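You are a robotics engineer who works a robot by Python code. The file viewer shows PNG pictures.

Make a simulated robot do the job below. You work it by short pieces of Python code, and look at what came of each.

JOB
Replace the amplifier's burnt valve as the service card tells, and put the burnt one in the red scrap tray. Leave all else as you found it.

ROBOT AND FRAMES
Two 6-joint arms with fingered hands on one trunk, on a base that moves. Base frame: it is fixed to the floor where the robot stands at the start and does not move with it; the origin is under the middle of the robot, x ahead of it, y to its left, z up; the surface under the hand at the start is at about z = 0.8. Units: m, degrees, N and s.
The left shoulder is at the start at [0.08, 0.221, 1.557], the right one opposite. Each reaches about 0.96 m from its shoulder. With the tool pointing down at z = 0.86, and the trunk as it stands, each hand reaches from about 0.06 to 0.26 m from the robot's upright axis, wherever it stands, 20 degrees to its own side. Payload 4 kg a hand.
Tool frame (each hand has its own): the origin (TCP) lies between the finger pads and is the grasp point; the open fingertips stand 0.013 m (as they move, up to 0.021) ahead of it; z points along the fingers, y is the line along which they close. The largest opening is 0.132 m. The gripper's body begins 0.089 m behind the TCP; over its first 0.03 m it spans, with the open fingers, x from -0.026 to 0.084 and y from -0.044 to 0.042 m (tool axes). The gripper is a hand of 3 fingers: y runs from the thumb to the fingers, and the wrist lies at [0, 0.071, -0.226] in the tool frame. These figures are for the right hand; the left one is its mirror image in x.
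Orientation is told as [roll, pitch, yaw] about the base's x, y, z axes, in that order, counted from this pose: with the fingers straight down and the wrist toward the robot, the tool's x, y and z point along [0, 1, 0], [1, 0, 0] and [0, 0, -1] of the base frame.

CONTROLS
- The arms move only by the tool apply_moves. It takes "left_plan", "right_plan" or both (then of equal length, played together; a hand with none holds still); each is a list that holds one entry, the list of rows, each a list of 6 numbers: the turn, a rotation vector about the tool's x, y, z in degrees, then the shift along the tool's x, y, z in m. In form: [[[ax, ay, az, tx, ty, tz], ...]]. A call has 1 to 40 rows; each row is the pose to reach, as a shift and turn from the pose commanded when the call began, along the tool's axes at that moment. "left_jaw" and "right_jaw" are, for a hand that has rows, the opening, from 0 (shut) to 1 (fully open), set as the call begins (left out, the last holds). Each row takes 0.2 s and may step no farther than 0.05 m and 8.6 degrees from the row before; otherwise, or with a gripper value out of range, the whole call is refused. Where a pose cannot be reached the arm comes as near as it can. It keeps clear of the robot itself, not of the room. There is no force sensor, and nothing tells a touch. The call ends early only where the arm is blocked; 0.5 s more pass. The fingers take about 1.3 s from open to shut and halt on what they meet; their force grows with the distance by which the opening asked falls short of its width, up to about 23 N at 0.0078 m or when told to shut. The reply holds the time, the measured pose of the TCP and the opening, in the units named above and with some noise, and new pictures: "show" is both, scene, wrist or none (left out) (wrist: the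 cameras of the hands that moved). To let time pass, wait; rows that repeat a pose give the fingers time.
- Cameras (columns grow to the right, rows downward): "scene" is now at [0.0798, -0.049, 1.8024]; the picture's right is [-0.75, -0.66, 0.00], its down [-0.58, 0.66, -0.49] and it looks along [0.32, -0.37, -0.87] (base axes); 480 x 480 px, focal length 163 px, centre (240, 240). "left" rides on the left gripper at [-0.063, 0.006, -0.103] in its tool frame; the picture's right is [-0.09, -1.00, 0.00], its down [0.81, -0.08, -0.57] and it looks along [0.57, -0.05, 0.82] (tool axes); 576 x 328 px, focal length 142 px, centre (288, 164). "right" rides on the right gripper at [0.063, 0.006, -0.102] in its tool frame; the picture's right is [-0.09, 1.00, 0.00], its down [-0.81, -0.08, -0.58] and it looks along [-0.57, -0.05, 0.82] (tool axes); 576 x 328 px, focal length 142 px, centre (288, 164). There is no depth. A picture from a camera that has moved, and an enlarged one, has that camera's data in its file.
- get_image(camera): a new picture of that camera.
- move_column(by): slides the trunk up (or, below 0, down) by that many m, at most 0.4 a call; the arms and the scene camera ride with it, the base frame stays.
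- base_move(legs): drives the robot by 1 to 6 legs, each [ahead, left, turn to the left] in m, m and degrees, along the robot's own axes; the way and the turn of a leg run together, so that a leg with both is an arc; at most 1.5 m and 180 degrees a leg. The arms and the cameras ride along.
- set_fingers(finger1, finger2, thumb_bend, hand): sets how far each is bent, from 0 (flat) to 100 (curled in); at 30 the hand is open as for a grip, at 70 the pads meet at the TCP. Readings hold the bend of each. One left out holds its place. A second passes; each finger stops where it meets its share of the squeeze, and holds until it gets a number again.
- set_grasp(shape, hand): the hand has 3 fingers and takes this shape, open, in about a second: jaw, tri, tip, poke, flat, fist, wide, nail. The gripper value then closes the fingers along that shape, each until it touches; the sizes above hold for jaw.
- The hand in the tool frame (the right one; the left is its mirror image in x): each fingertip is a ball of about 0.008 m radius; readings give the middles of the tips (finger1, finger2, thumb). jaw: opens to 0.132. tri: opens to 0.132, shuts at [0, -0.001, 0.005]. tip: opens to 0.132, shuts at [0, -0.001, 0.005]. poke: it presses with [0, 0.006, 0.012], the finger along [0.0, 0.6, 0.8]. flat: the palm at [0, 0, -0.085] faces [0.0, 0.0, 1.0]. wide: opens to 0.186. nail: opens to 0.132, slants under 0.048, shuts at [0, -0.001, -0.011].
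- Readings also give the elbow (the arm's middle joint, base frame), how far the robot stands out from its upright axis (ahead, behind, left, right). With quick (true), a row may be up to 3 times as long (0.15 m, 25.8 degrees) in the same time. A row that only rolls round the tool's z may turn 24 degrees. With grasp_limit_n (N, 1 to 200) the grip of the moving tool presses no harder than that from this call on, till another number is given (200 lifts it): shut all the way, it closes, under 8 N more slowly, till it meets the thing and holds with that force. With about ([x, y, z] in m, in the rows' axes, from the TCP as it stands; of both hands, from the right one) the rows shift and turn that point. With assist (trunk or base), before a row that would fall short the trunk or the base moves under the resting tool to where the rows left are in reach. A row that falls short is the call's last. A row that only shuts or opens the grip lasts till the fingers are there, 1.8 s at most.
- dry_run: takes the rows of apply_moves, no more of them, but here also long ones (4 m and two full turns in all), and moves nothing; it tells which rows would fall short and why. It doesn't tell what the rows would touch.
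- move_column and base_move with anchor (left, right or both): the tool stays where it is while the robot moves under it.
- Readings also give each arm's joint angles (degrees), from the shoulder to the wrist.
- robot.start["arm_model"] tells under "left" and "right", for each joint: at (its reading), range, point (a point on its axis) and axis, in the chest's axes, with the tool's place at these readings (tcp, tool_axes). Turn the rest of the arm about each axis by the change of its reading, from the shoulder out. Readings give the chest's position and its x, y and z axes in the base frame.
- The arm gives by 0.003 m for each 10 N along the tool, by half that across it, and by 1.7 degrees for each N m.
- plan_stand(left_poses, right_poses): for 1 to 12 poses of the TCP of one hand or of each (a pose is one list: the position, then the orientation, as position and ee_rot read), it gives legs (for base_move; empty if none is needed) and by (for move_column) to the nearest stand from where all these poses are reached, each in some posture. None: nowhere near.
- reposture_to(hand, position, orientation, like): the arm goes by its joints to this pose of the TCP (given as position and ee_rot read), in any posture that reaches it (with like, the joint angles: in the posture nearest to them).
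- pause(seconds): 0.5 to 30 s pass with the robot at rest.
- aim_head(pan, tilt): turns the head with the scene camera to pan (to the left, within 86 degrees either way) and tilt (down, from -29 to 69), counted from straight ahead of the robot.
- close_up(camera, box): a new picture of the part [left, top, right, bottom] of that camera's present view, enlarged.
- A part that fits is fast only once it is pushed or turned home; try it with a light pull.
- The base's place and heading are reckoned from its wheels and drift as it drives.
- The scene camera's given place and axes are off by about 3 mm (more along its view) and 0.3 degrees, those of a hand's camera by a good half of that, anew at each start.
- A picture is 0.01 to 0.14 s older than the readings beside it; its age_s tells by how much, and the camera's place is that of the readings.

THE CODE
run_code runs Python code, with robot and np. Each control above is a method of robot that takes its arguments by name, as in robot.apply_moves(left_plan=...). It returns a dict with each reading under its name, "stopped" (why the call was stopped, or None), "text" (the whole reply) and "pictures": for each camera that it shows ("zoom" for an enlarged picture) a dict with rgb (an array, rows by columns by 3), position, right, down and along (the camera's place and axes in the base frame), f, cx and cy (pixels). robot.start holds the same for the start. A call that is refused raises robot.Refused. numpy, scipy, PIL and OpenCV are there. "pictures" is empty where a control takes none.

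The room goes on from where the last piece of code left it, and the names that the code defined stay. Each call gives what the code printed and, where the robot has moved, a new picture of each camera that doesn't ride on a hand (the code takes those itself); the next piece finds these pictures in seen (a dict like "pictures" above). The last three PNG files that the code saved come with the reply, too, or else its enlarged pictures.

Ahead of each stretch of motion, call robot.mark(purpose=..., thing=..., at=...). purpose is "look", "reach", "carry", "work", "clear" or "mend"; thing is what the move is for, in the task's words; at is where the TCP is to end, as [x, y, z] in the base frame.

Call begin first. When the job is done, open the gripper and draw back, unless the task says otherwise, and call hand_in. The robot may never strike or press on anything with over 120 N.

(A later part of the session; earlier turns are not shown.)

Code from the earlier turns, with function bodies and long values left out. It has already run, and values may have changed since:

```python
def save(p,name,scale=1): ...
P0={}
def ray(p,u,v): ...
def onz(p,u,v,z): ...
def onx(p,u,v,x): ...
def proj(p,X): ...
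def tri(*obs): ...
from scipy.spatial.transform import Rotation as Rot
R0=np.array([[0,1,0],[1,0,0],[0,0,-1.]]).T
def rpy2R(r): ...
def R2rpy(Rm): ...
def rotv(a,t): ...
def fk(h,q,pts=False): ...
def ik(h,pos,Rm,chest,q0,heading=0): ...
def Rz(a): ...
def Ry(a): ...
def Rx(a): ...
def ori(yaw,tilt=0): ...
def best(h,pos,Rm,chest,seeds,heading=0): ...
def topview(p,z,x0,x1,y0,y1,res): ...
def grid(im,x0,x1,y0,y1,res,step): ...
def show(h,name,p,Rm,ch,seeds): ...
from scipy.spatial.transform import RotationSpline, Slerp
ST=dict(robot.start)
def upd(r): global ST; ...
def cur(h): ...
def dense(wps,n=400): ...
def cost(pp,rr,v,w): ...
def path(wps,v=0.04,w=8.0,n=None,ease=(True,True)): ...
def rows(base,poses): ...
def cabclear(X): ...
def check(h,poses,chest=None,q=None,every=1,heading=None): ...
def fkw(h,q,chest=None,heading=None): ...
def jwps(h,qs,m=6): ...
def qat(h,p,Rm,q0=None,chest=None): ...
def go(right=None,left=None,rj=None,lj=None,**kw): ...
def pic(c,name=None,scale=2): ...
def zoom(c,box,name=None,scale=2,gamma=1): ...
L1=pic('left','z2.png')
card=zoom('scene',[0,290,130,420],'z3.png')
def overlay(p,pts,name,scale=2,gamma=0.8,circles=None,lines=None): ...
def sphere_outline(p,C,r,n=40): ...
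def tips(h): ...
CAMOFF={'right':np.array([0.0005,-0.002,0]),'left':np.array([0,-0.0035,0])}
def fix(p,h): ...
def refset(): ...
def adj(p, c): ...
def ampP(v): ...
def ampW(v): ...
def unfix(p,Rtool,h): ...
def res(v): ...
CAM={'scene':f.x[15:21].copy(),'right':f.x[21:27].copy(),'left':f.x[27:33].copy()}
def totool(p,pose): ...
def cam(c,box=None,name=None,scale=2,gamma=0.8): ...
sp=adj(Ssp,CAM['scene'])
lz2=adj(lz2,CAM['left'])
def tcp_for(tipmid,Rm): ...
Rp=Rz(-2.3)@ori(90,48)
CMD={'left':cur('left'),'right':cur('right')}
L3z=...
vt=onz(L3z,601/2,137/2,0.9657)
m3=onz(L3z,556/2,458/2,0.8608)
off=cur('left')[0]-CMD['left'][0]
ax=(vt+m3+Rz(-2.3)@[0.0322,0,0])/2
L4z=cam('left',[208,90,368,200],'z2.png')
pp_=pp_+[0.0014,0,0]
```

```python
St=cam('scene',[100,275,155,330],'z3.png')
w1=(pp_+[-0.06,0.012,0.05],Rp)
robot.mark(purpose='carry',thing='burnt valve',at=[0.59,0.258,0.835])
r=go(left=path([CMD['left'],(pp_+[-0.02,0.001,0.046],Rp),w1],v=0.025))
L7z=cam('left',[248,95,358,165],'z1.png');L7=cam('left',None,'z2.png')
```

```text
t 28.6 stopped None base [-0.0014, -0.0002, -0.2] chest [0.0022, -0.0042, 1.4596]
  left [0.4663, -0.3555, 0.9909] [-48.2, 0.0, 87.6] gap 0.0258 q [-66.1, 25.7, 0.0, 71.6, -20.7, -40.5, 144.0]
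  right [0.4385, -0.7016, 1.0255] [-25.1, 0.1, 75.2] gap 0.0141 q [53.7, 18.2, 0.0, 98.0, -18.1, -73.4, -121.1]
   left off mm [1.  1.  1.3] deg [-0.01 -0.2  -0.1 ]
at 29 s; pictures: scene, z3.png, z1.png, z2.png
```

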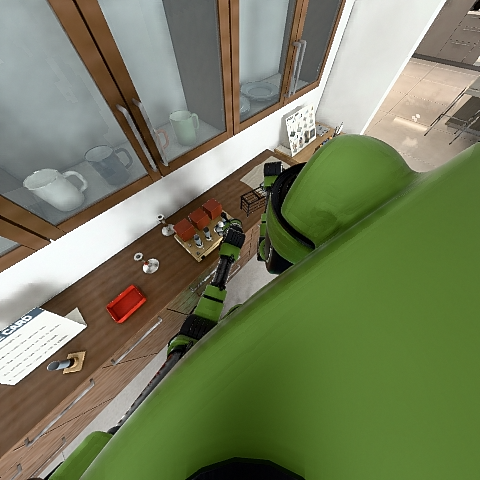

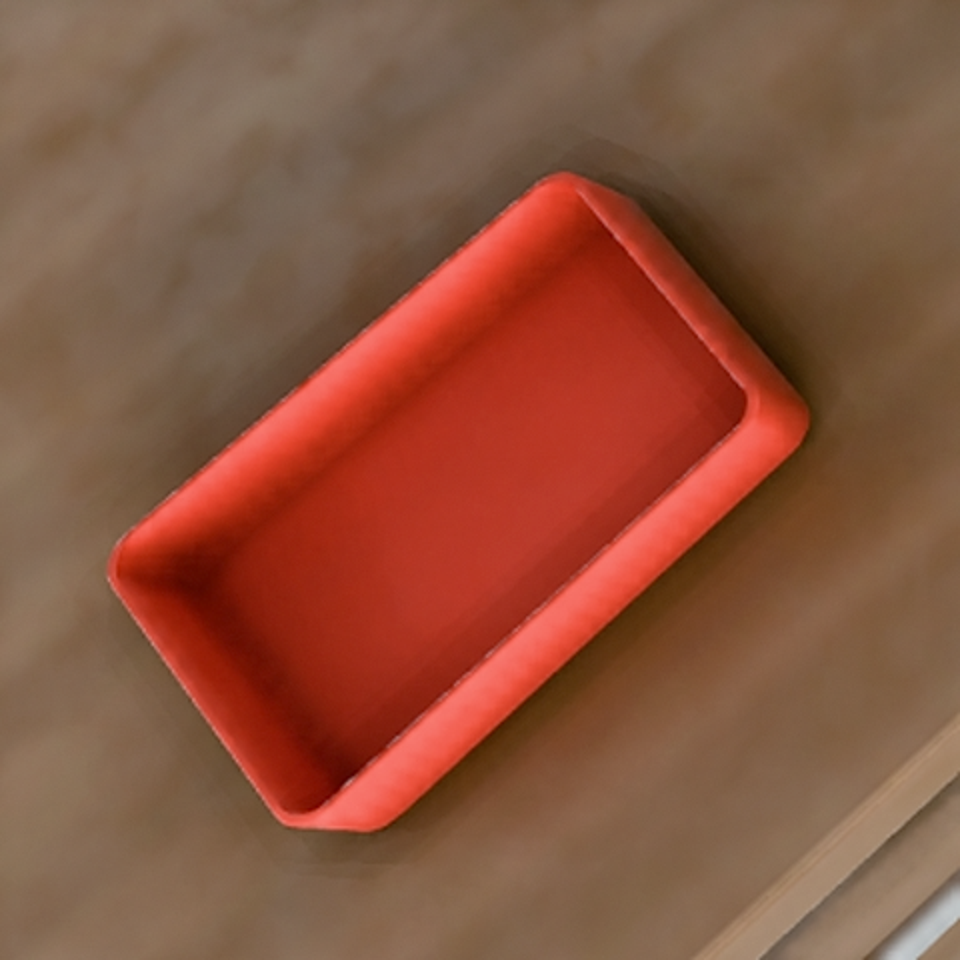

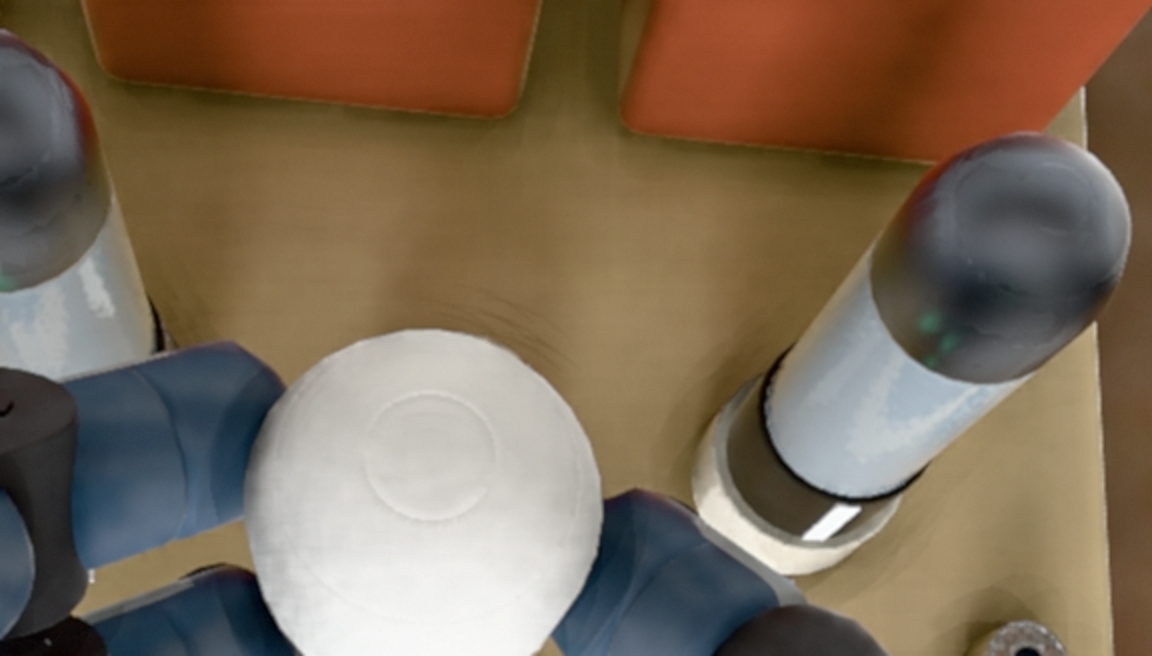

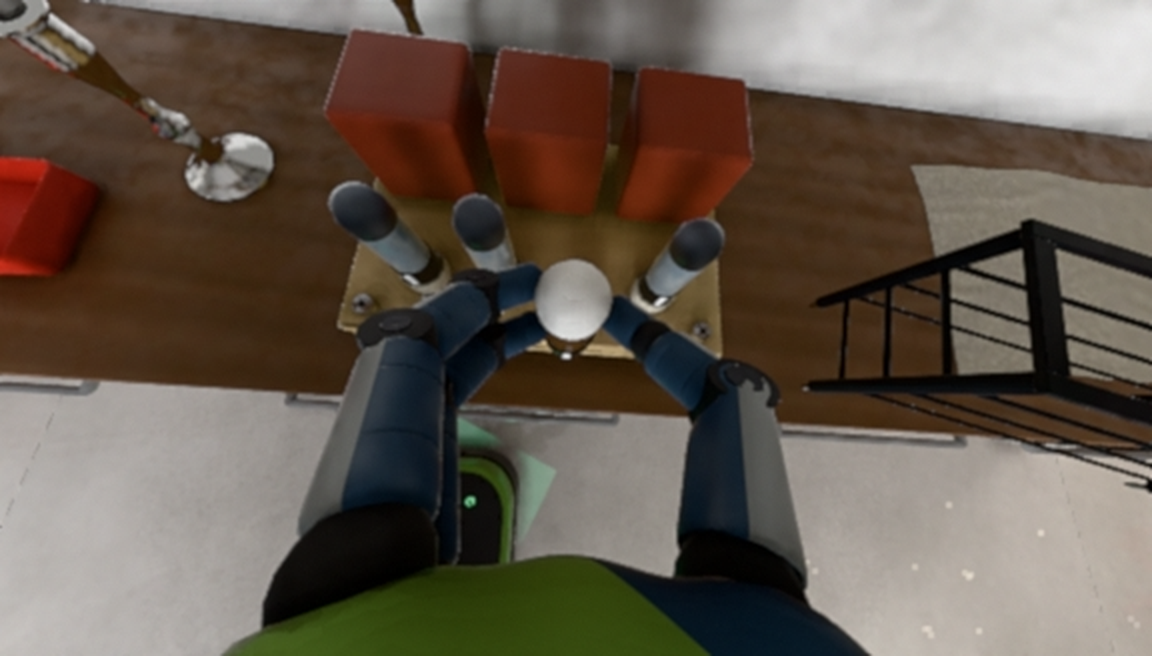

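```python
L0=dict(P0['L']);L0['position']=np.array(L0['position'])+R0@CAMOFF['left'];L0=adj(L0,CAM['left'])
print(tri((St,562/2,174/2),(L0,513/2,125/2)),tri((St,752/2,400/2),(L0,677/2,141/2)),tri((St,108/2,572/2),(L0,515/2,326/2)),tri((St,290/2,822/2),(L0,635/2,331/2)))
for z in [0.84,0.845]: print([onz(St,u/2,v/2,z) for u,v in [(562,174),(752,400),(108,572),(290,822)]])
print('bottom',[onz(St,u/2,v/2,0.81) for u,v in [(808,425),(375,830),(630,198)]])
Rl=Rz(88.5)@ori(90,-42)
lay=tcp_for([0.591,0.252,0.8325],Rl);abv=lay+[0,0,0.05]
q1=qat('left',abv,Rl,[22,16,0,66,53,-60,155]);print(q1)
q0=np.array(ST['left_joint angles'])
w=[CMD['left'],([0.455,-0.25,1.0],Rz(5)@ori(90,42)),([0.48,-0.03,1.0],Rz(35)@ori(90,15)),([0.555,0.18,0.94],Rz(74)@ori(90,-25)),(abv,Rl)]
pl=path(w)
check('left',pl,every=1)
vt_=Rp.T@np.array([0,0,-1.]);print([np.round(p+Rm@vt_*0.085,3) for p,Rm in pl[::2]])
d=robot.dry_run(left_plan=[rows(CMD['left'],pl+[(lay,Rl)])]);print(d['text'].split('\n')[0])
```

```text
(array([0.6408, 0.1589, 0.8384]), [0.0011, 0.0011]) (array([0.5418, 0.1578, 0.8376]), [0.0004, 0.0004]) (array([0.6429, 0.3064, 0.833 ]), [0.0017, 0.0017]) (array([0.5379, 0.2986, 0.8419]), [0.0011, 0.0011])
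[array([0.6403, 0.1575, 0.84  ]), array([0.5405, 0.1568, 0.84  ]), array([0.6369, 0.3019, 0.84  ]), array([0.5395, 0.3006, 0.84  ])]
[array([0.637 , 0.1563, 0.845 ]), array([0.5378, 0.1556, 0.845 ]), array([0.6337, 0.2998, 0.845 ]), array([0.5369, 0.2986, 0.845 ])]
bottom [array([0.5379, 0.1572, 0.81  ]), array([0.5358, 0.2984, 0.81  ]), array([0.6374, 0.1551, 0.81  ])]
[ 23.5043  16.9731   0.      69.2298  53.381  -66.1993 157.2946]
0 [ 0.463 -0.339  0.992] [-65.  24.   0.  75. -19. -43. 144.] err 0.000 marg 28 wrist [ 0.2987 -0.265   1.1456] cab 0.255
1 [ 0.458 -0.306  0.996] [-64.  20.   0.  83. -18. -47. 144.] err 0.000 marg 28 wrist [ 0.2967 -0.2382  1.1551] cab 0.252
2 [ 0.455 -0.267  1.   ] [-62.  15.   0.  90. -16. -52. 144.] err 0.000 marg 28 wrist [ 0.2971 -0.2062  1.1646] cab 0.248
3 [ 0.455 -0.227  1.   ] [-60.  12.   0.  96. -14. -56. 146.] err 0.000 marg 26 wrist [ 0.3038 -0.1749  1.1738] cab 0.239
4 [ 0.458 -0.187  1.   ] [-56.   9.   0. 102. -12. -60. 148.] err 0.000 marg 24 wrist [ 0.3158 -0.1434  1.1839] cab 0.227
5 [ 0.462 -0.148  1.   ] [-52.   7.   0. 106.  -9. -64. 150.] err 0.000 marg 22 wrist [ 0.3308 -0.1108  1.1933] cab 0.218
6 [ 0.467 -0.109  1.   ] [-47.   5.   0. 110.  -6. -68. 152.] err 0.000 marg 20 wrist [ 0.3483 -0.077   1.2021] cab 0.211
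7 [ 0.473 -0.069  1.   ] [-41.   4.   0. 112.  -2. -72. 153.] err 0.000 marg 19 wrist [ 0.3684 -0.0421  1.2102] cab 0.195
8 [ 0.48 -0.03  1.  ] [-35.   4.   0. 114.   2. -76. 155.] err 0.000 marg 17 wrist [ 0.3912 -0.0061  1.2178] cab 0.172
9 [0.487 0.003 0.998] [-28.   3.   0. 116.   7. -77. 156.] err 0.000 marg 16 wrist [0.4088 0.0377 1.2186] cab 0.156
10 [0.496 0.035 0.993] [-21.   2.   0. 115.  13. -77. 158.] err 0.000 marg 14 wrist [0.4273 0.081  1.2146] cab 0.141
11 [0.507 0.066 0.986] [-14.   3.   0. 114.  18. -77. 159.] err 0.000 marg 13 wrist [0.4461 0.124  1.2065] cab 0.128
12 [0.519 0.095 0.976] [ -7.   4.   0. 110.  24. -77. 160.] err 0.000 marg 12 wrist [0.4647 0.1665 1.1948] cab 0.117
13 [0.531 0.124 0.965] [ -1.   5.   0. 106.  28. -76. 161.] err 0.000 marg 11 wrist [0.4824 0.2085 1.18  ] cab 0.111
14 [0.543 0.152 0.952] [  5.   7.   0. 101.  32. -76. 162.] err 0.000 marg 10 wrist [0.4989 0.2502 1.163 ] cab 0.110
15 [0.555 0.18  0.94 ] [ 10.  10.   0.  94.  36. -75. 163.] err 0.000 marg 9 wrist [0.5133 0.2916 1.1442] cab 0.115
16 [0.567 0.208 0.924] [ 15.  11.   0.  87.  42. -72. 162.] err 0.000 marg 10 wrist [0.518  0.3358 1.1166] cab 0.135
17 [0.579 0.232 0.906] [ 20.  14.   0.  79.  48. -69. 160.] err 0.000 marg 12 wrist [0.5213 0.3729 1.0865] cab 0.160
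18 [0.587 0.247 0.893] [ 22.  16.   0.  73.  51. -67. 158.] err 0.000 marg 14 wrist [0.5231 0.3964 1.0647] cab 0.179
19 [0.591 0.255 0.886] [ 24.  17.   0.  69.  53. -66. 157.] err 0.000 marg 15 wrist [0.5238 0.4077 1.0536] cab 0.189
[array([ 0.461, -0.339,  0.907]), array([ 0.448, -0.267,  0.915]), array([ 0.439, -0.194,  0.917]), array([ 0.438, -0.124,  0.922]), array([ 0.442, -0.057,  0.929]), array([ 0.457, -0.01 ,  0.932]), array([0.483, 0.034, 0.928]), array([0.515, 0.079, 0.92 ]), array([0.552, 0.126, 0.908]), array([0.582, 0.162, 0.89 ])]
every row is in reach
at 29 s; pictures: scene
```

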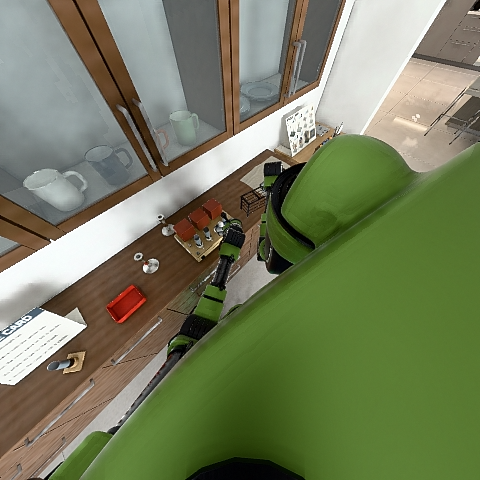

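```python
Rl=Rz(90)@ori(90,-42)
lay=tcp_for([0.590,0.256,0.8325],Rl);abv=lay+[0,0,0.04]
w[-1]=(abv,Rl);pl=path(w)
robot.mark(purpose='carry',thing='burnt valve',at=lay.tolist())
r=go(left=pl)
L8=cam('left',None,'z1.png');St2=cam('scene',[95,270,160,335],'z2.png')
Ssock=cam('scene',[198,215,233,250],'z3.png')
```

```text
t 33.9 stopped None base [-0.0014, -0.0002, -0.2] chest [0.0044, -0.0014, 1.4593]
  left [0.5899, 0.2608, 0.8743] [42.0, 0.1, -179.9] gap 0.0259 q [23.7, 15.9, 0.0, 69.2, 54.0, -64.5, 156.8]
  right [0.4381, -0.7011, 1.0259] [-25.1, 0.1, 75.2] gap 0.014 q [53.9, 18.3, 0.0, 97.8, -17.9, -73.3, -121.2]
   left off mm [ 0.4  1.8 -1.5] deg [ 0.  -0.1  0.1]
at 34 s; pictures: scene, z1.png, z2.png, z3.png
```

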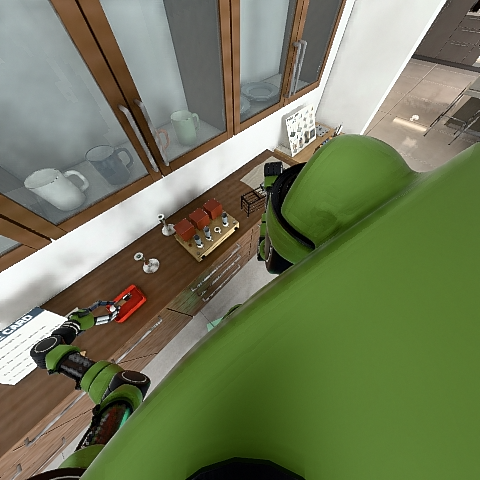

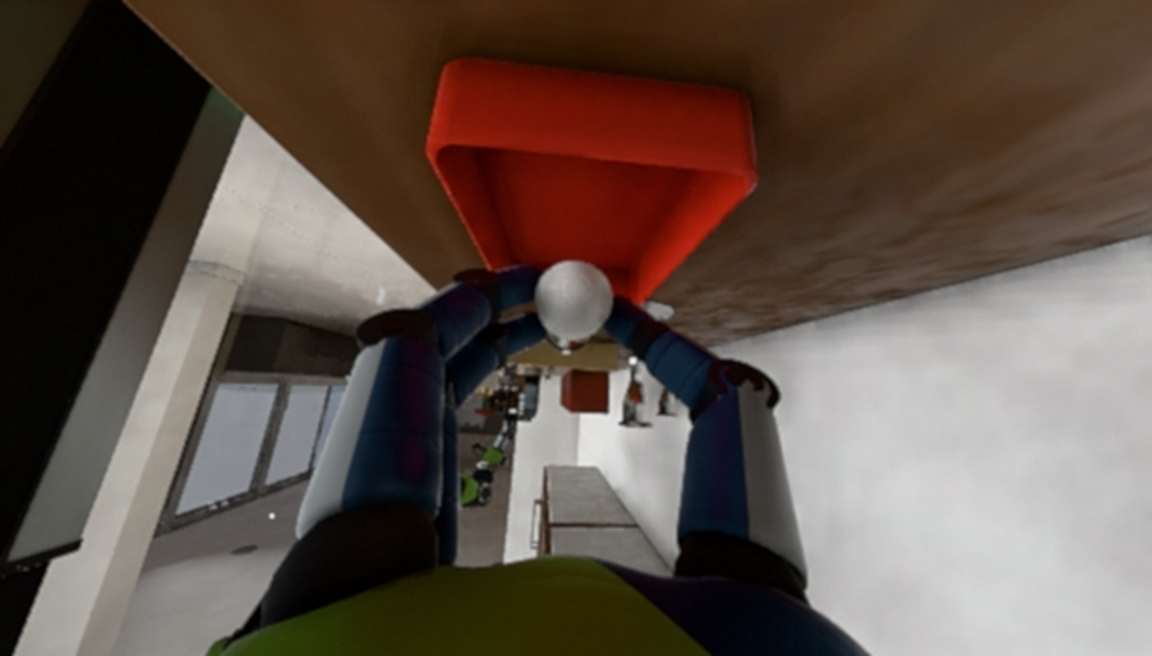

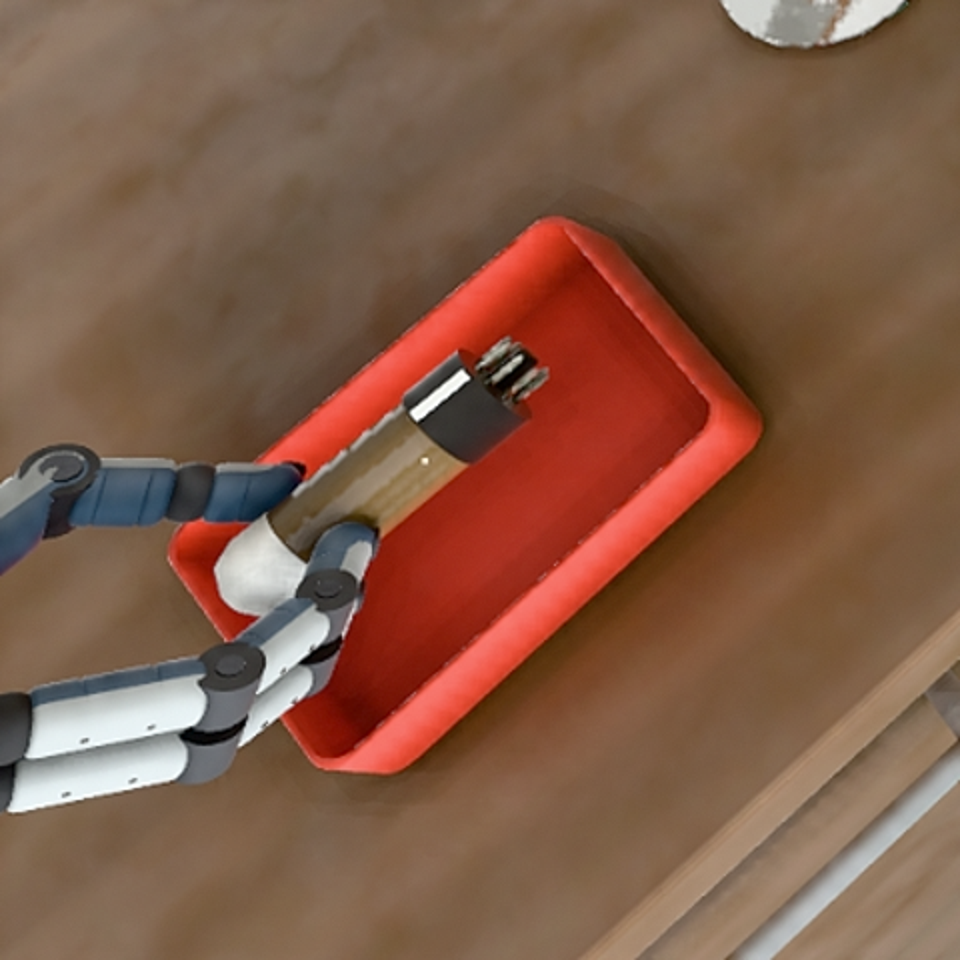

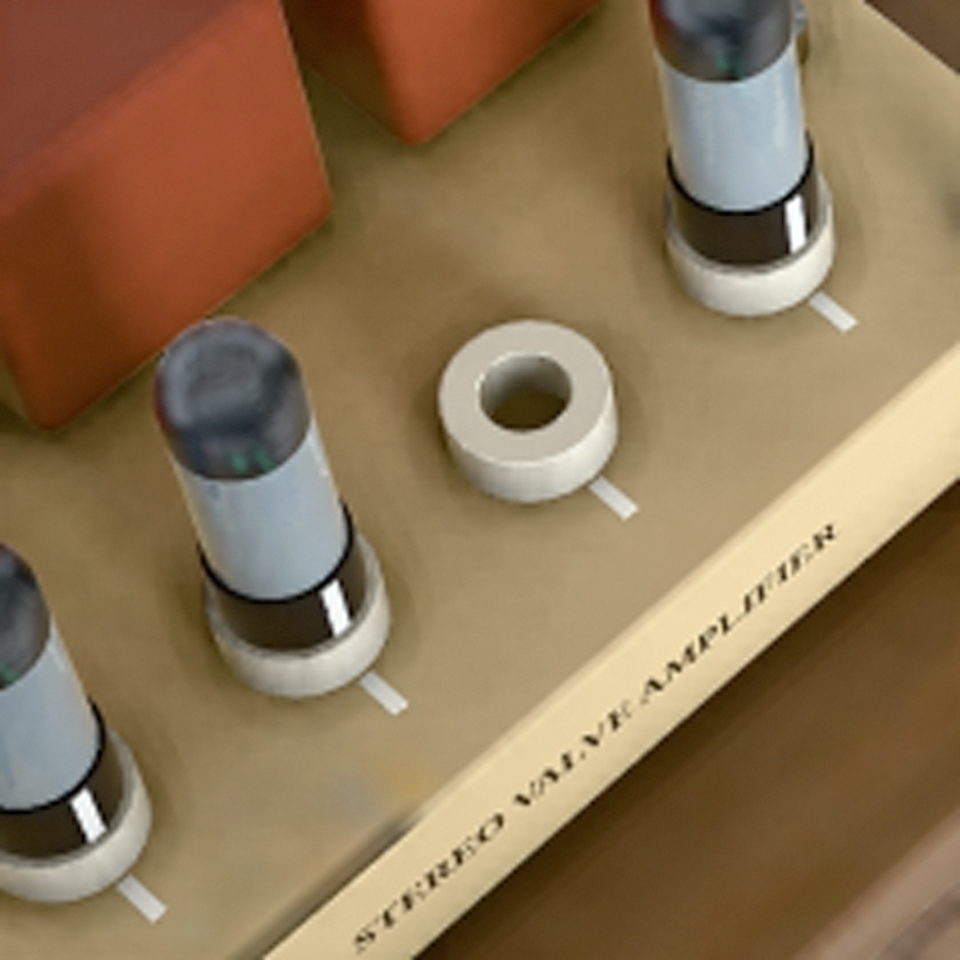

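```python
tp=tips('left');print(tp);zc=(tp[0][2]+tp[1][2]+2*tp[2][2])/4
print('top',onz(St2,222/2,595/2,zc),'pins end',onz(St2,530/2,355/2,zc),'base bottom',onz(St2,497/2,385/2,zc),'stripe',onz(St2,415/2,417/2,zc+0.015),onz(St2,467/2,375/2,zc+0.015))
Sp=cam('scene',[122,288,138,304],'z1.png')
for z in [0.873,0.875,0.877]:print(z,onz(Ssock,526/2,392/2,z),np.linalg.norm(onz(Ssock,479/2,398/2,z)-onz(Ssock,572/2,388/2,z)),np.linalg.norm(onz(Ssock,439/2,400/2,z)-onz(Ssock,613/2,385/2,z)))
print('mark',onz(Ssock,630/2,513/2,0.8608),onz(Ssock,630/2,513/2,0.8608)+Rz(-2.3)@[0.0322,0,0])
for y in [-0.6,-1.3,-1.4]:
    o,d=ray(L8,546/2,465/2);print(o+d*(y-o[1])/d[1]);o,d=ray(L8,551/2,524/2);print('   ',o+d*(y-o[1])/d[1])
```

```text
[array([0.5714, 0.2661, 0.8622]), array([0.5719, 0.2488, 0.8794]), array([0.6092, 0.2589, 0.8723])]
top [0.592  0.2839 0.8716] pins end [0.5847 0.1798 0.8716] base bottom [0.5843 0.1921 0.8716] stripe [0.5861 0.2104 0.8866] [0.5853 0.1925 0.8866]
0.873 [ 0.5316 -0.3669  0.873 ] 0.020459323289909827 0.03823458037137031
0.875 [ 0.5305 -0.3662  0.875 ] 0.020410032089541785 0.03814246450148695
0.877 [ 0.5294 -0.3654  0.877 ] 0.02036074088917366 0.03805034863160359
mark [ 0.4986 -0.3641  0.8608] [ 0.5308 -0.3654  0.8608]
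[ 0.5763 -0.6     1.1367]
    [ 0.6057 -0.6     1.3016]
[ 0.5687 -1.3     1.3004]
    [ 0.6192 -1.3     1.5835]
[ 0.5677 -1.4     1.3238]
    [ 0.6211 -1.4     1.6238]
at 34 s; pictures: z1.png
```

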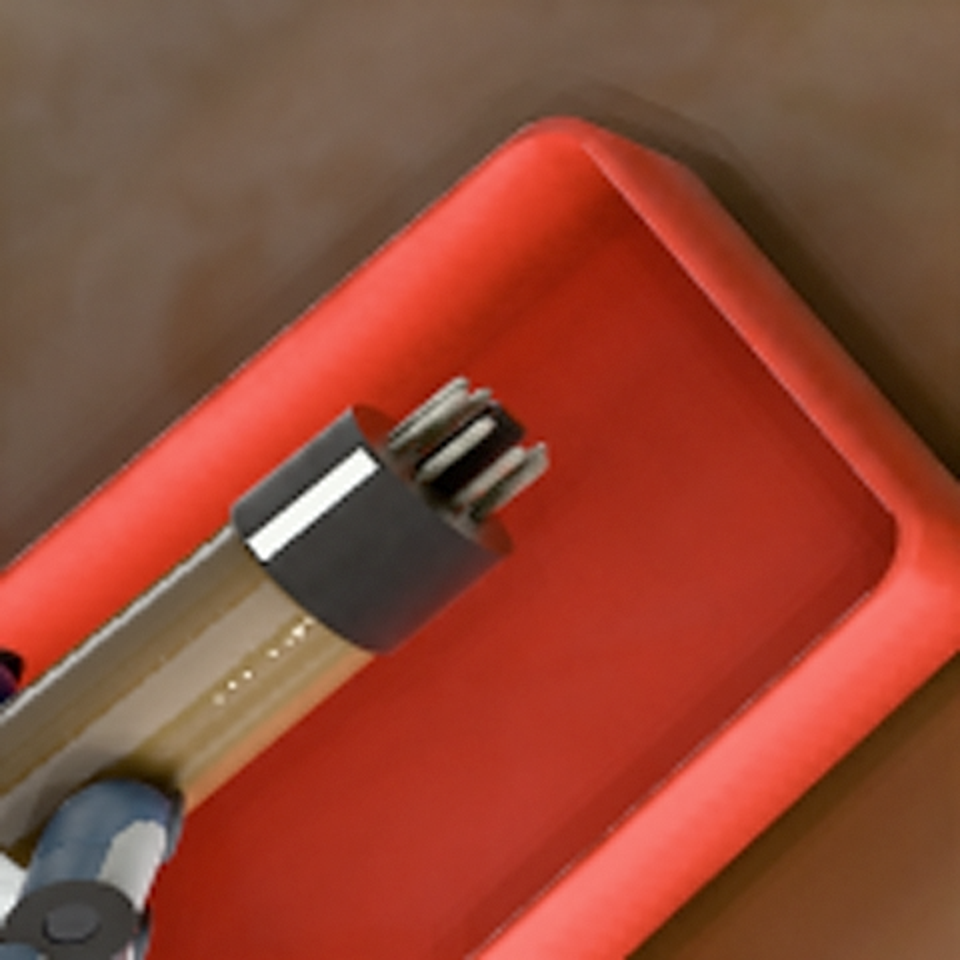

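```python
lay=lay+[0.001,-0.003,0.0003]
robot.mark(purpose='carry',thing='burnt valve',at=lay.tolist())
r=go(left=path([CMD['left'],(lay,Rl)],v=0.013))
St3=cam('scene',[95,270,160,335],'z1.png')
robot.mark(purpose='clear',thing='burnt valve',at=lay.tolist())
r=go(left=[(lay,Rl)],lj=0.32)
St4=cam('scene',[95,270,160,335],'z2.png')
```

```text
t 35.5 stopped None base [-0.0014, -0.0002, -0.2] chest [0.0045, -0.0014, 1.4593]
  left [0.5901, 0.2579, 0.8357] [42.3, 0.1, -180.0] gap 0.0259 q [23.4, 17.9, 0.0, 59.6, 57.3, -59.9, 149.9]
  right [0.4381, -0.7011, 1.0259] [-25.1, 0.1, 75.2] gap 0.014 q [53.9, 18.3, 0.0, 97.8, -17.9, -73.3, -121.2]
   left off mm [-0.4  1.9 -0.4] deg [-0.3 -0.1 -0. ]
t 37.2 stopped None base [-0.0014, -0.0002, -0.2] chest [0.0045, -0.0014, 1.4593]
  left [0.5901, 0.258, 0.8358] [42.0, 0.2, -180.0] gap 0.0435 q [23.4, 17.9, 0.0, 59.7, 57.3, -60.0, 149.9]
  right [0.4381, -0.7011, 1.0259] [-25.1, 0.1, 75.2] gap 0.014 q [53.9, 18.3, 0.0, 97.8, -17.9, -73.3, -121.2]
   left off mm [-0.4  2.  -0.3] deg [ 0.  -0.2  0. ]
at 37 s; pictures: scene, z1.png, z2.png
```

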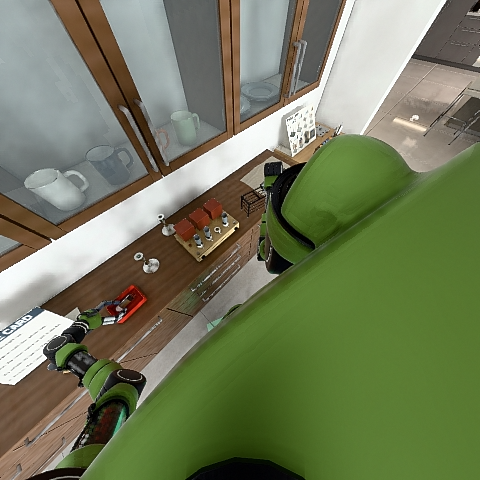

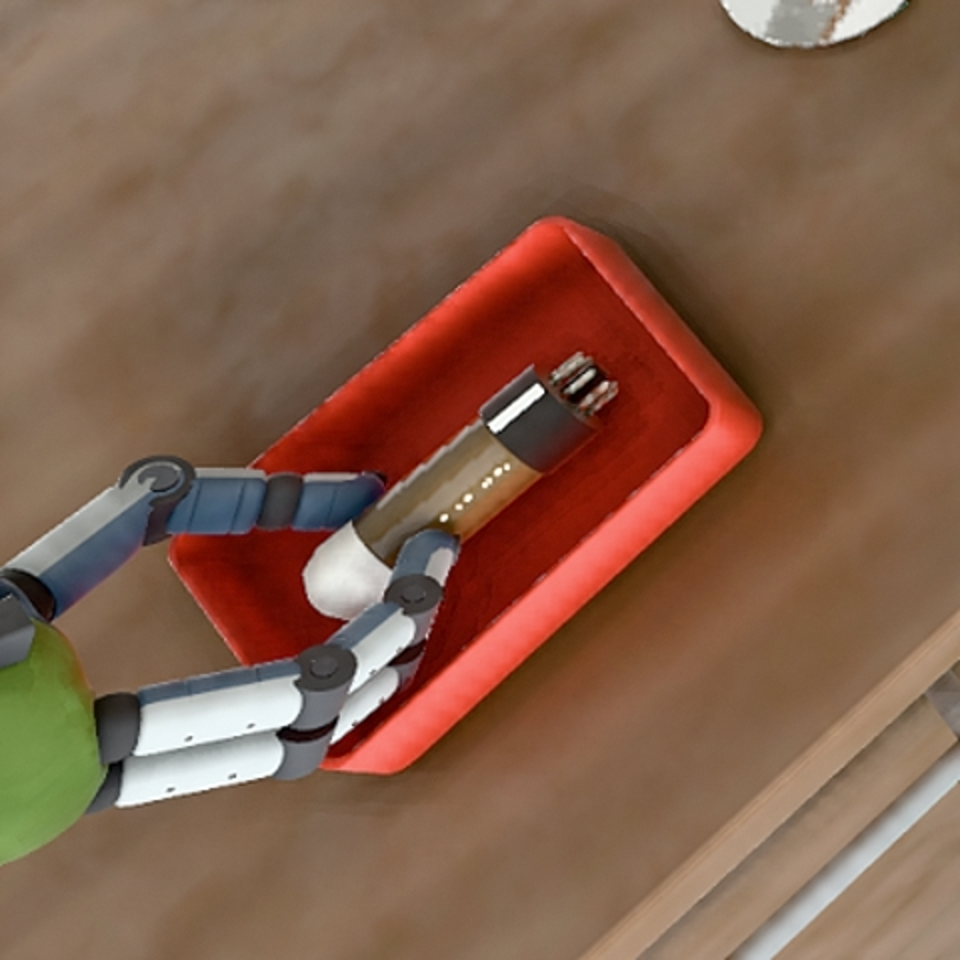

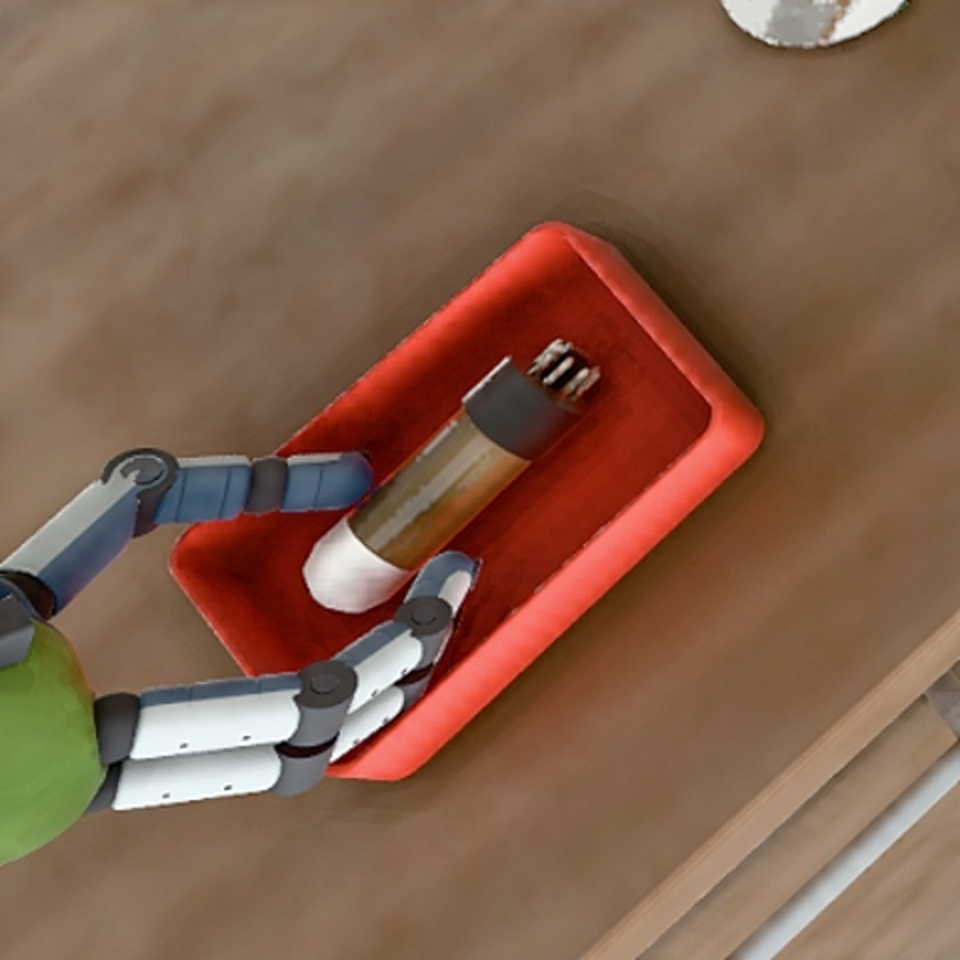

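```python
print('card top right',tri((card,447/2,142/2),(L1,127/2,122/2)),'bottom right',tri((card,753/2,267/2),(L1,330/2,293/2)))
Rs=ori(108);ps=np.array([0.549,0.517,0.95])
w=[CMD['left'],(lay+[0,0.006,0.055],Rl),([0.57,0.38,0.955],Slerp([0,1],Rot.from_matrix([Rl,Rs]))(0.55).as_matrix()),(ps,Rs)]
pl=path(w)
check('left',pl,every=2)
print([np.round(p+Rm@[-0.075,0.005,-0.1],3) for p,Rm in pl[::2]])
d=robot.dry_run(left_plan=[rows(CMD['left'],pl+[(ps-[0,0,0.06],Rs),(ps-[0,0,0.06],ori(85))])]);print(d['text'].split('\n')[0])
```

```text
card top right (array([0.7424, 0.4162, 1.0056]), [0.0012, 0.0012]) bottom right (array([0.6521, 0.4195, 0.8044]), [0.0018, 0.0018])
0 [0.59  0.257 0.853] [ 24.  17.   0.  64.  55. -62. 153.] err 0.000 marg 19 wrist [0.5198 0.4077 1.0212] cab 0.220
2 [0.59  0.27  0.907] [ 24.  17.   0.  74.  52. -71. 155.] err 0.000 marg 17 wrist [0.5272 0.4188 1.0798] cab 0.164
4 [0.583 0.307 0.936] [ 27.  20.   0.  76.  52. -82. 144.] err 0.000 marg 28 wrist [0.5379 0.4459 1.1217] cab 0.122
6 [0.574 0.355 0.953] [ 30.  24.   0.  75.  51. -92. 130.] err 0.000 marg 23 wrist [0.542  0.4807 1.1506] cab 0.096
8 [0.566 0.405 0.955] [  33.   27.    0.   73.   49. -100.  114.] err 0.000 marg 15 wrist [0.5424 0.5122 1.1643] cab 0.085
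10 [0.557 0.461 0.954] [  36.   30.    0.   70.   45. -106.   97.] err 0.000 marg 9 wrist [0.5371 0.5477 1.1728] cab 0.083
12 [0.55  0.507 0.951] [  39.   32.    0.   66.   40. -109.   82.] err 0.000 marg 6 wrist [0.5291 0.5778 1.1756] cab 0.087
13 [0.549 0.517 0.95 ] [  40.   32.    0.   66.   39. -110.   79.] err 0.000 marg 5 wrist [0.5271 0.5842 1.1757] cab 0.088
[array([0.586, 0.379, 0.878]), array([0.596, 0.391, 0.937]), array([0.612, 0.419, 0.982]), array([0.622, 0.453, 1.015]), array([0.628, 0.482, 1.032]), array([0.626, 0.513, 1.044]), array([0.62 , 0.539, 1.049])]
every row is in reach
at 37 s; pictures: scene
```

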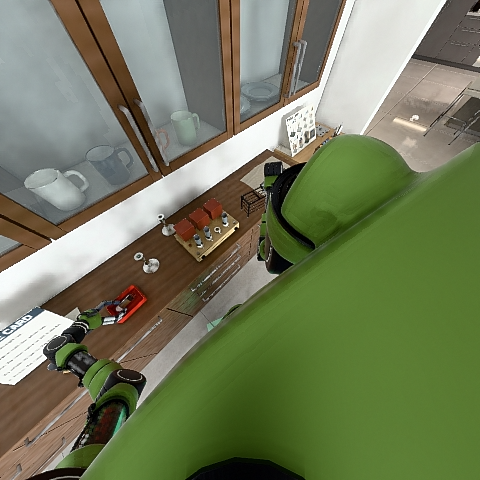

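```python
robot.mark(purpose='reach',thing='new valve',at=ps.tolist())
r=go(left=pl)
L9=cam('left',None,'z1.png');L9z=cam('left',[238,50,348,160],'z2.png')
St5=cam('scene',[40,275,160,395],'z3.png')
```

```text
t 40.5 stopped None base [-0.0014, -0.0002, -0.2] chest [0.0043, -0.0004, 1.4587]
  left [0.5506, 0.519, 0.9492] [0.2, 0.3, 108.1] gap 0.0425 q [39.5, 32.5, 0.0, 65.7, 39.9, -110.1, 78.8]
  right [0.4393, -0.7009, 1.026] [-25.1, 0.1, 75.2] gap 0.014 q [53.9, 18.3, 0.0, 97.8, -17.9, -73.3, -121.2]
   left off mm [ 1.6  2.  -0.8] deg [-0.35  0.1   0.1 ]
at 41 s; pictures: scene, z1.png, z2.png, z3.png
```

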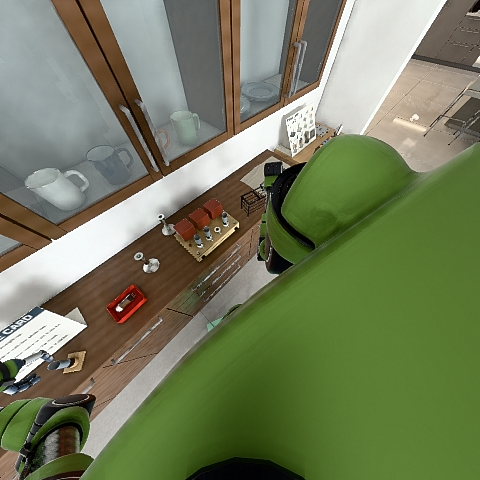

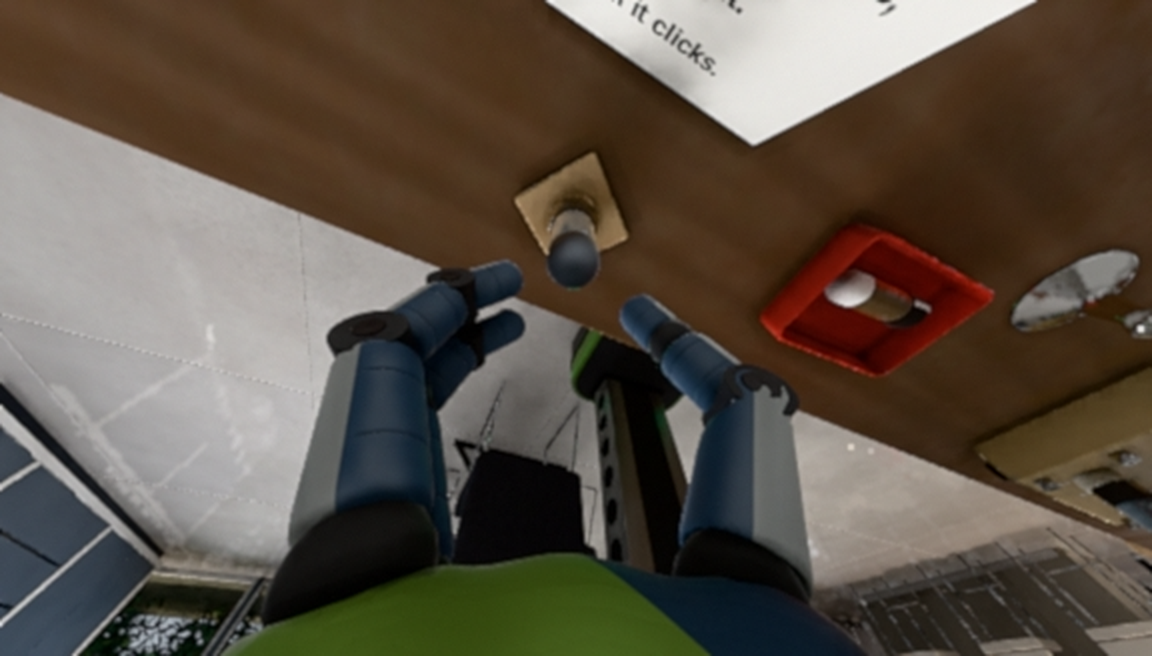

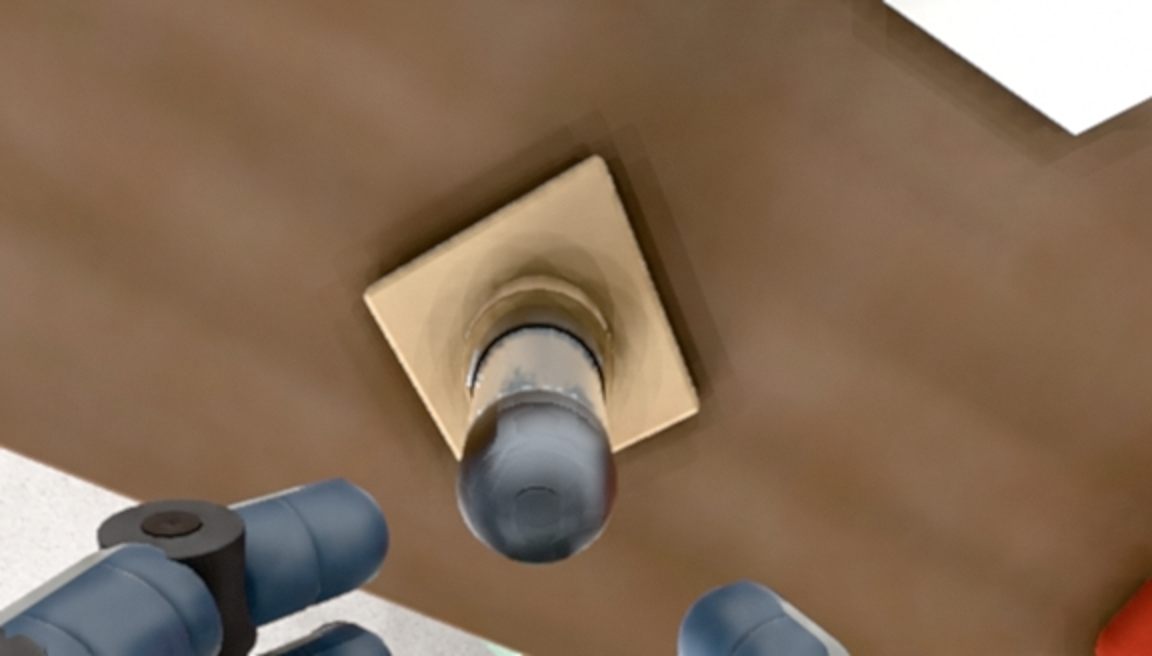

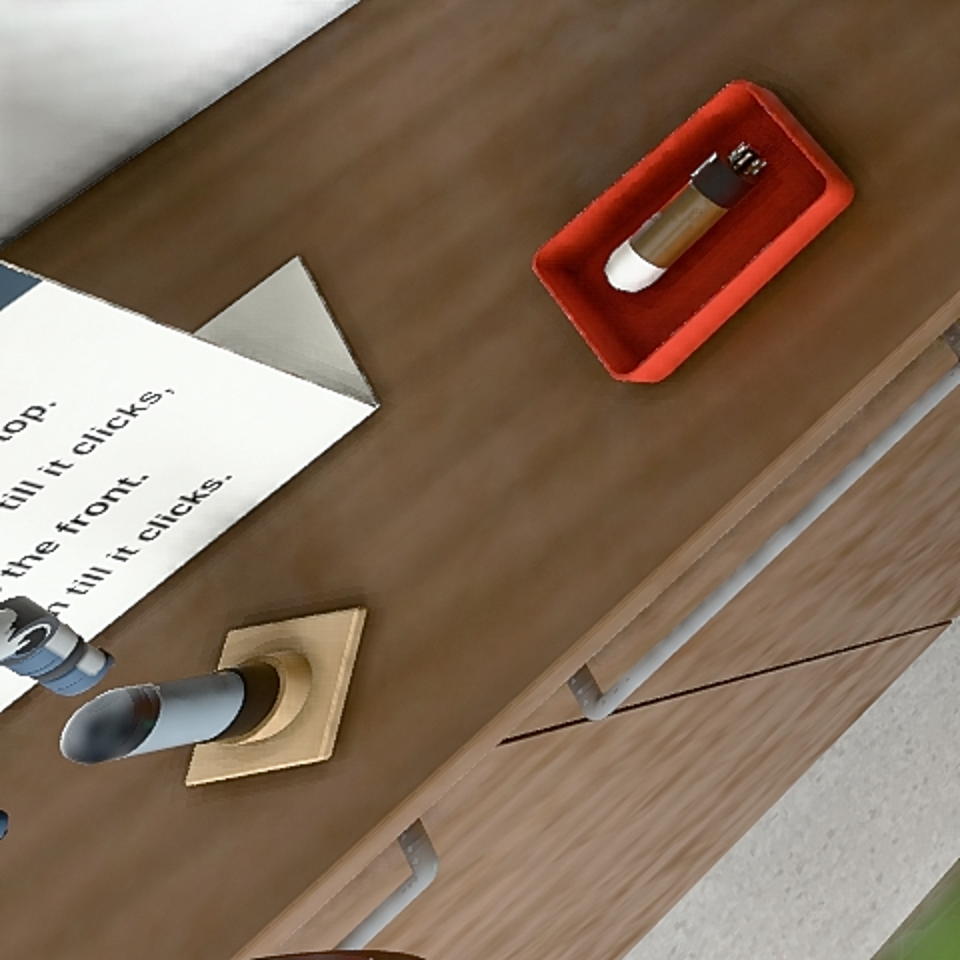

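```python
L9y=cam('left',[262,92,312,148],'z1.png',3,0.8)
print(L9y['f'],L9y['cx'],L9y['cy'])
print('top',tri((L9z,537/2,507/2),(sp,175/2,570/2),(lz2,860/3,875/3)))
print([onz(L9z,u/2,v/2,0.814) for u,v in [(600,157),(363,296),(700,411)]])
print(tri((L9z,600/2,157/2),(sp,508/2,277/2),(lz2,580/3,250/3)),tri((L9z,363/2,296/2),(sp,410/2,690/2)),tri((L9z,700/2,411/2),(sp,850/2,218/2)))
```

```text
831.5 293.9 421.7
top (array([0.5507, 0.5211, 0.9096]), [0.0042, 0.004, 0.0003])
[array([0.6026, 0.5233, 0.814 ]), array([0.5507, 0.566 , 0.814 ]), array([0.5593, 0.4717, 0.814 ])]
(array([0.6003, 0.5229, 0.8086]), [0.0021, 0.0001, 0.0022]) (array([0.548 , 0.5678, 0.8059]), [0.0011, 0.0011]) (array([0.5573, 0.4705, 0.8081]), [0.001, 0.001])
at 41 s; pictures: z1.png
```

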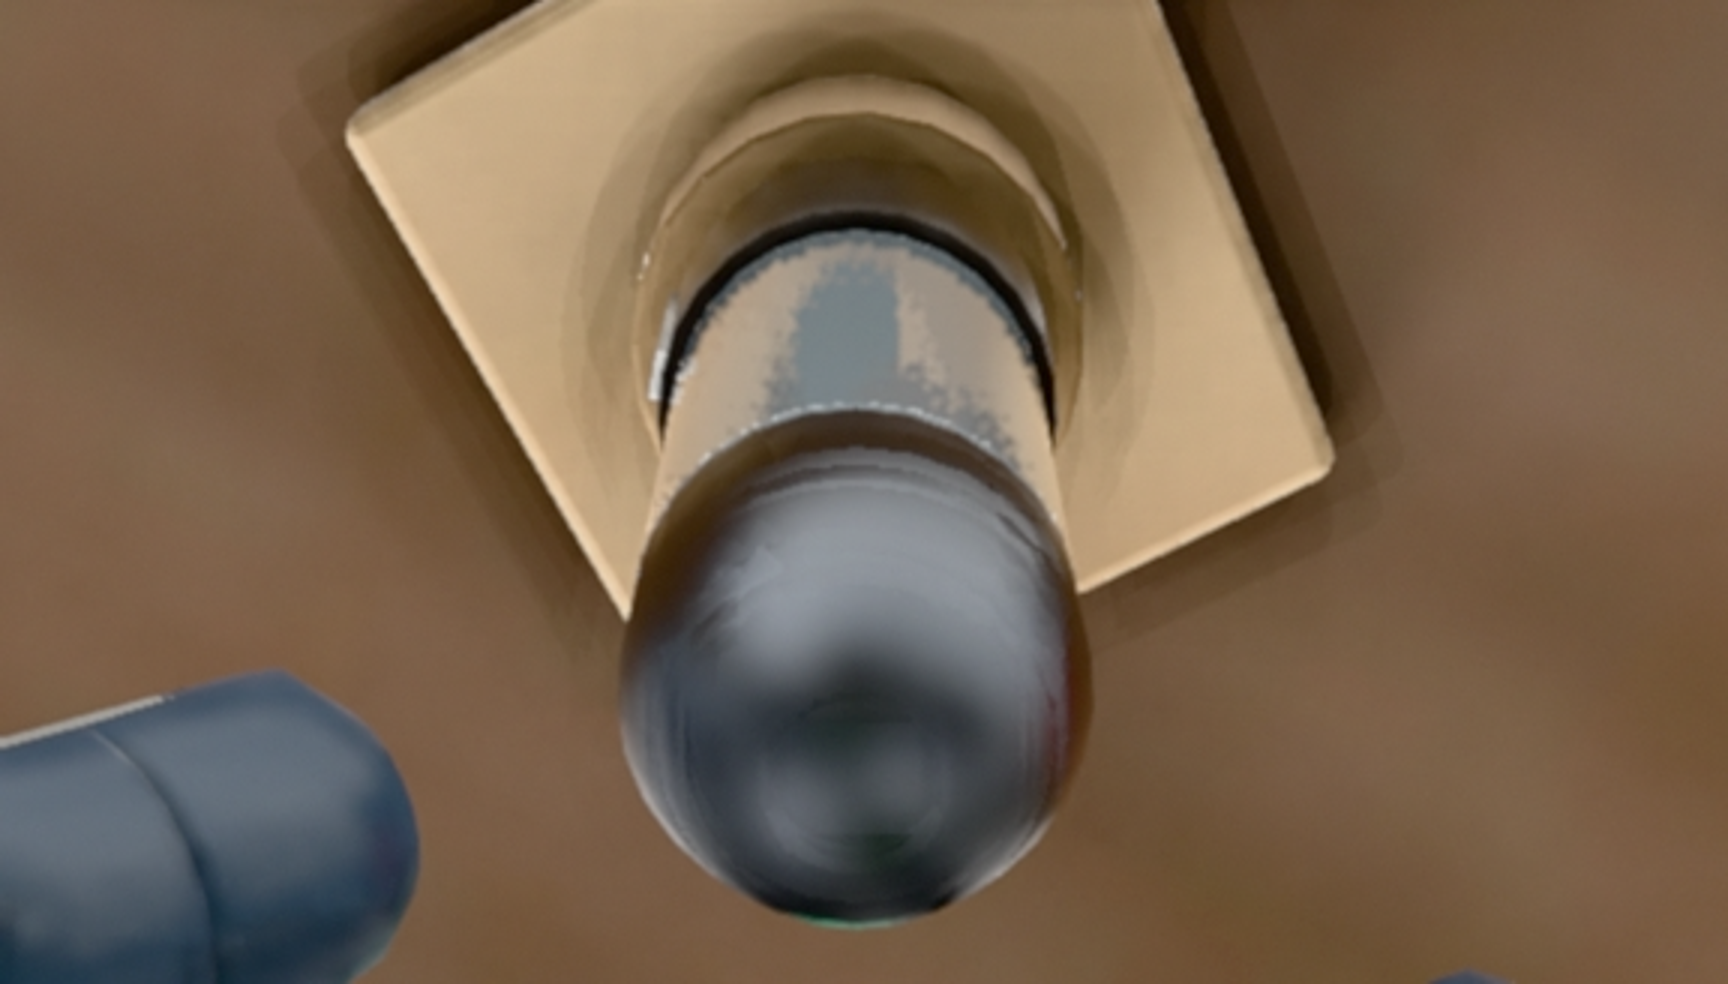

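```python
def circ(P):
    P=np.array(P)[:,:2];A=np.c_[2*P,np.ones(len(P))];s=np.linalg.lstsq(A,(P**2).sum(1),rcond=None)[0]
    r_=np.sqrt(s[2]+s[0]**2+s[1]**2);return s[:2],r_,np.abs(np.linalg.norm(P-s[:2],axis=1)-r_).max()
for z in [0.835,0.84]:
    c,r_,e=circ([onz(L9y,u/3,v/3,z) for u,v in [(858,211),(660,415),(1056,415),(720,272),(995,277),(677,328),(1040,338),(790,222),(930,226)]])
    s=onz(L9y,657/3,375/3,z-0.001);print(z,c,r_,e,np.degrees(np.arctan2(*(s[:2]-c)[::-1])),np.linalg.norm(s[:2]-c))
for z in [0.82,0.825]:
    print(circ([onz(L9y,u/3,v/3,z) for u,v in [(862,114),(633,320),(1082,320),(700,182),(1020,185),(655,445),(1063,430)]]))
for z in [0.908,0.912]:print(onz(L9z,537/2,507/2,z))
print('stand centre',(onz(L9z,363/2,296/2,0.808)+onz(L9z,700/2,411/2,0.808))/2)
Ssp2=cam('scene',[45,345,90,385],'z1.png')
```

```text
0.835 [0.5516 0.5174] 0.016739904982228382 0.00037305895433502323 101.43080634386912 0.017252150160635044
0.84 [0.5529 0.5179] 0.01634932634545786 0.000364354672084205 101.45392106003438 0.016850135182048954
(array([0.5528, 0.5179]), np.float64(0.02004898232463391), np.float64(0.0002212212626840869))
(array([0.554 , 0.5184]), np.float64(0.01961179713136133), np.float64(0.00021639734397664243))
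[0.5532 0.518  0.908 ]
[0.5548 0.5187 0.912 ]
stand centre [0.5536 0.5183 0.808 ]
at 41 s; pictures: z1.png
```

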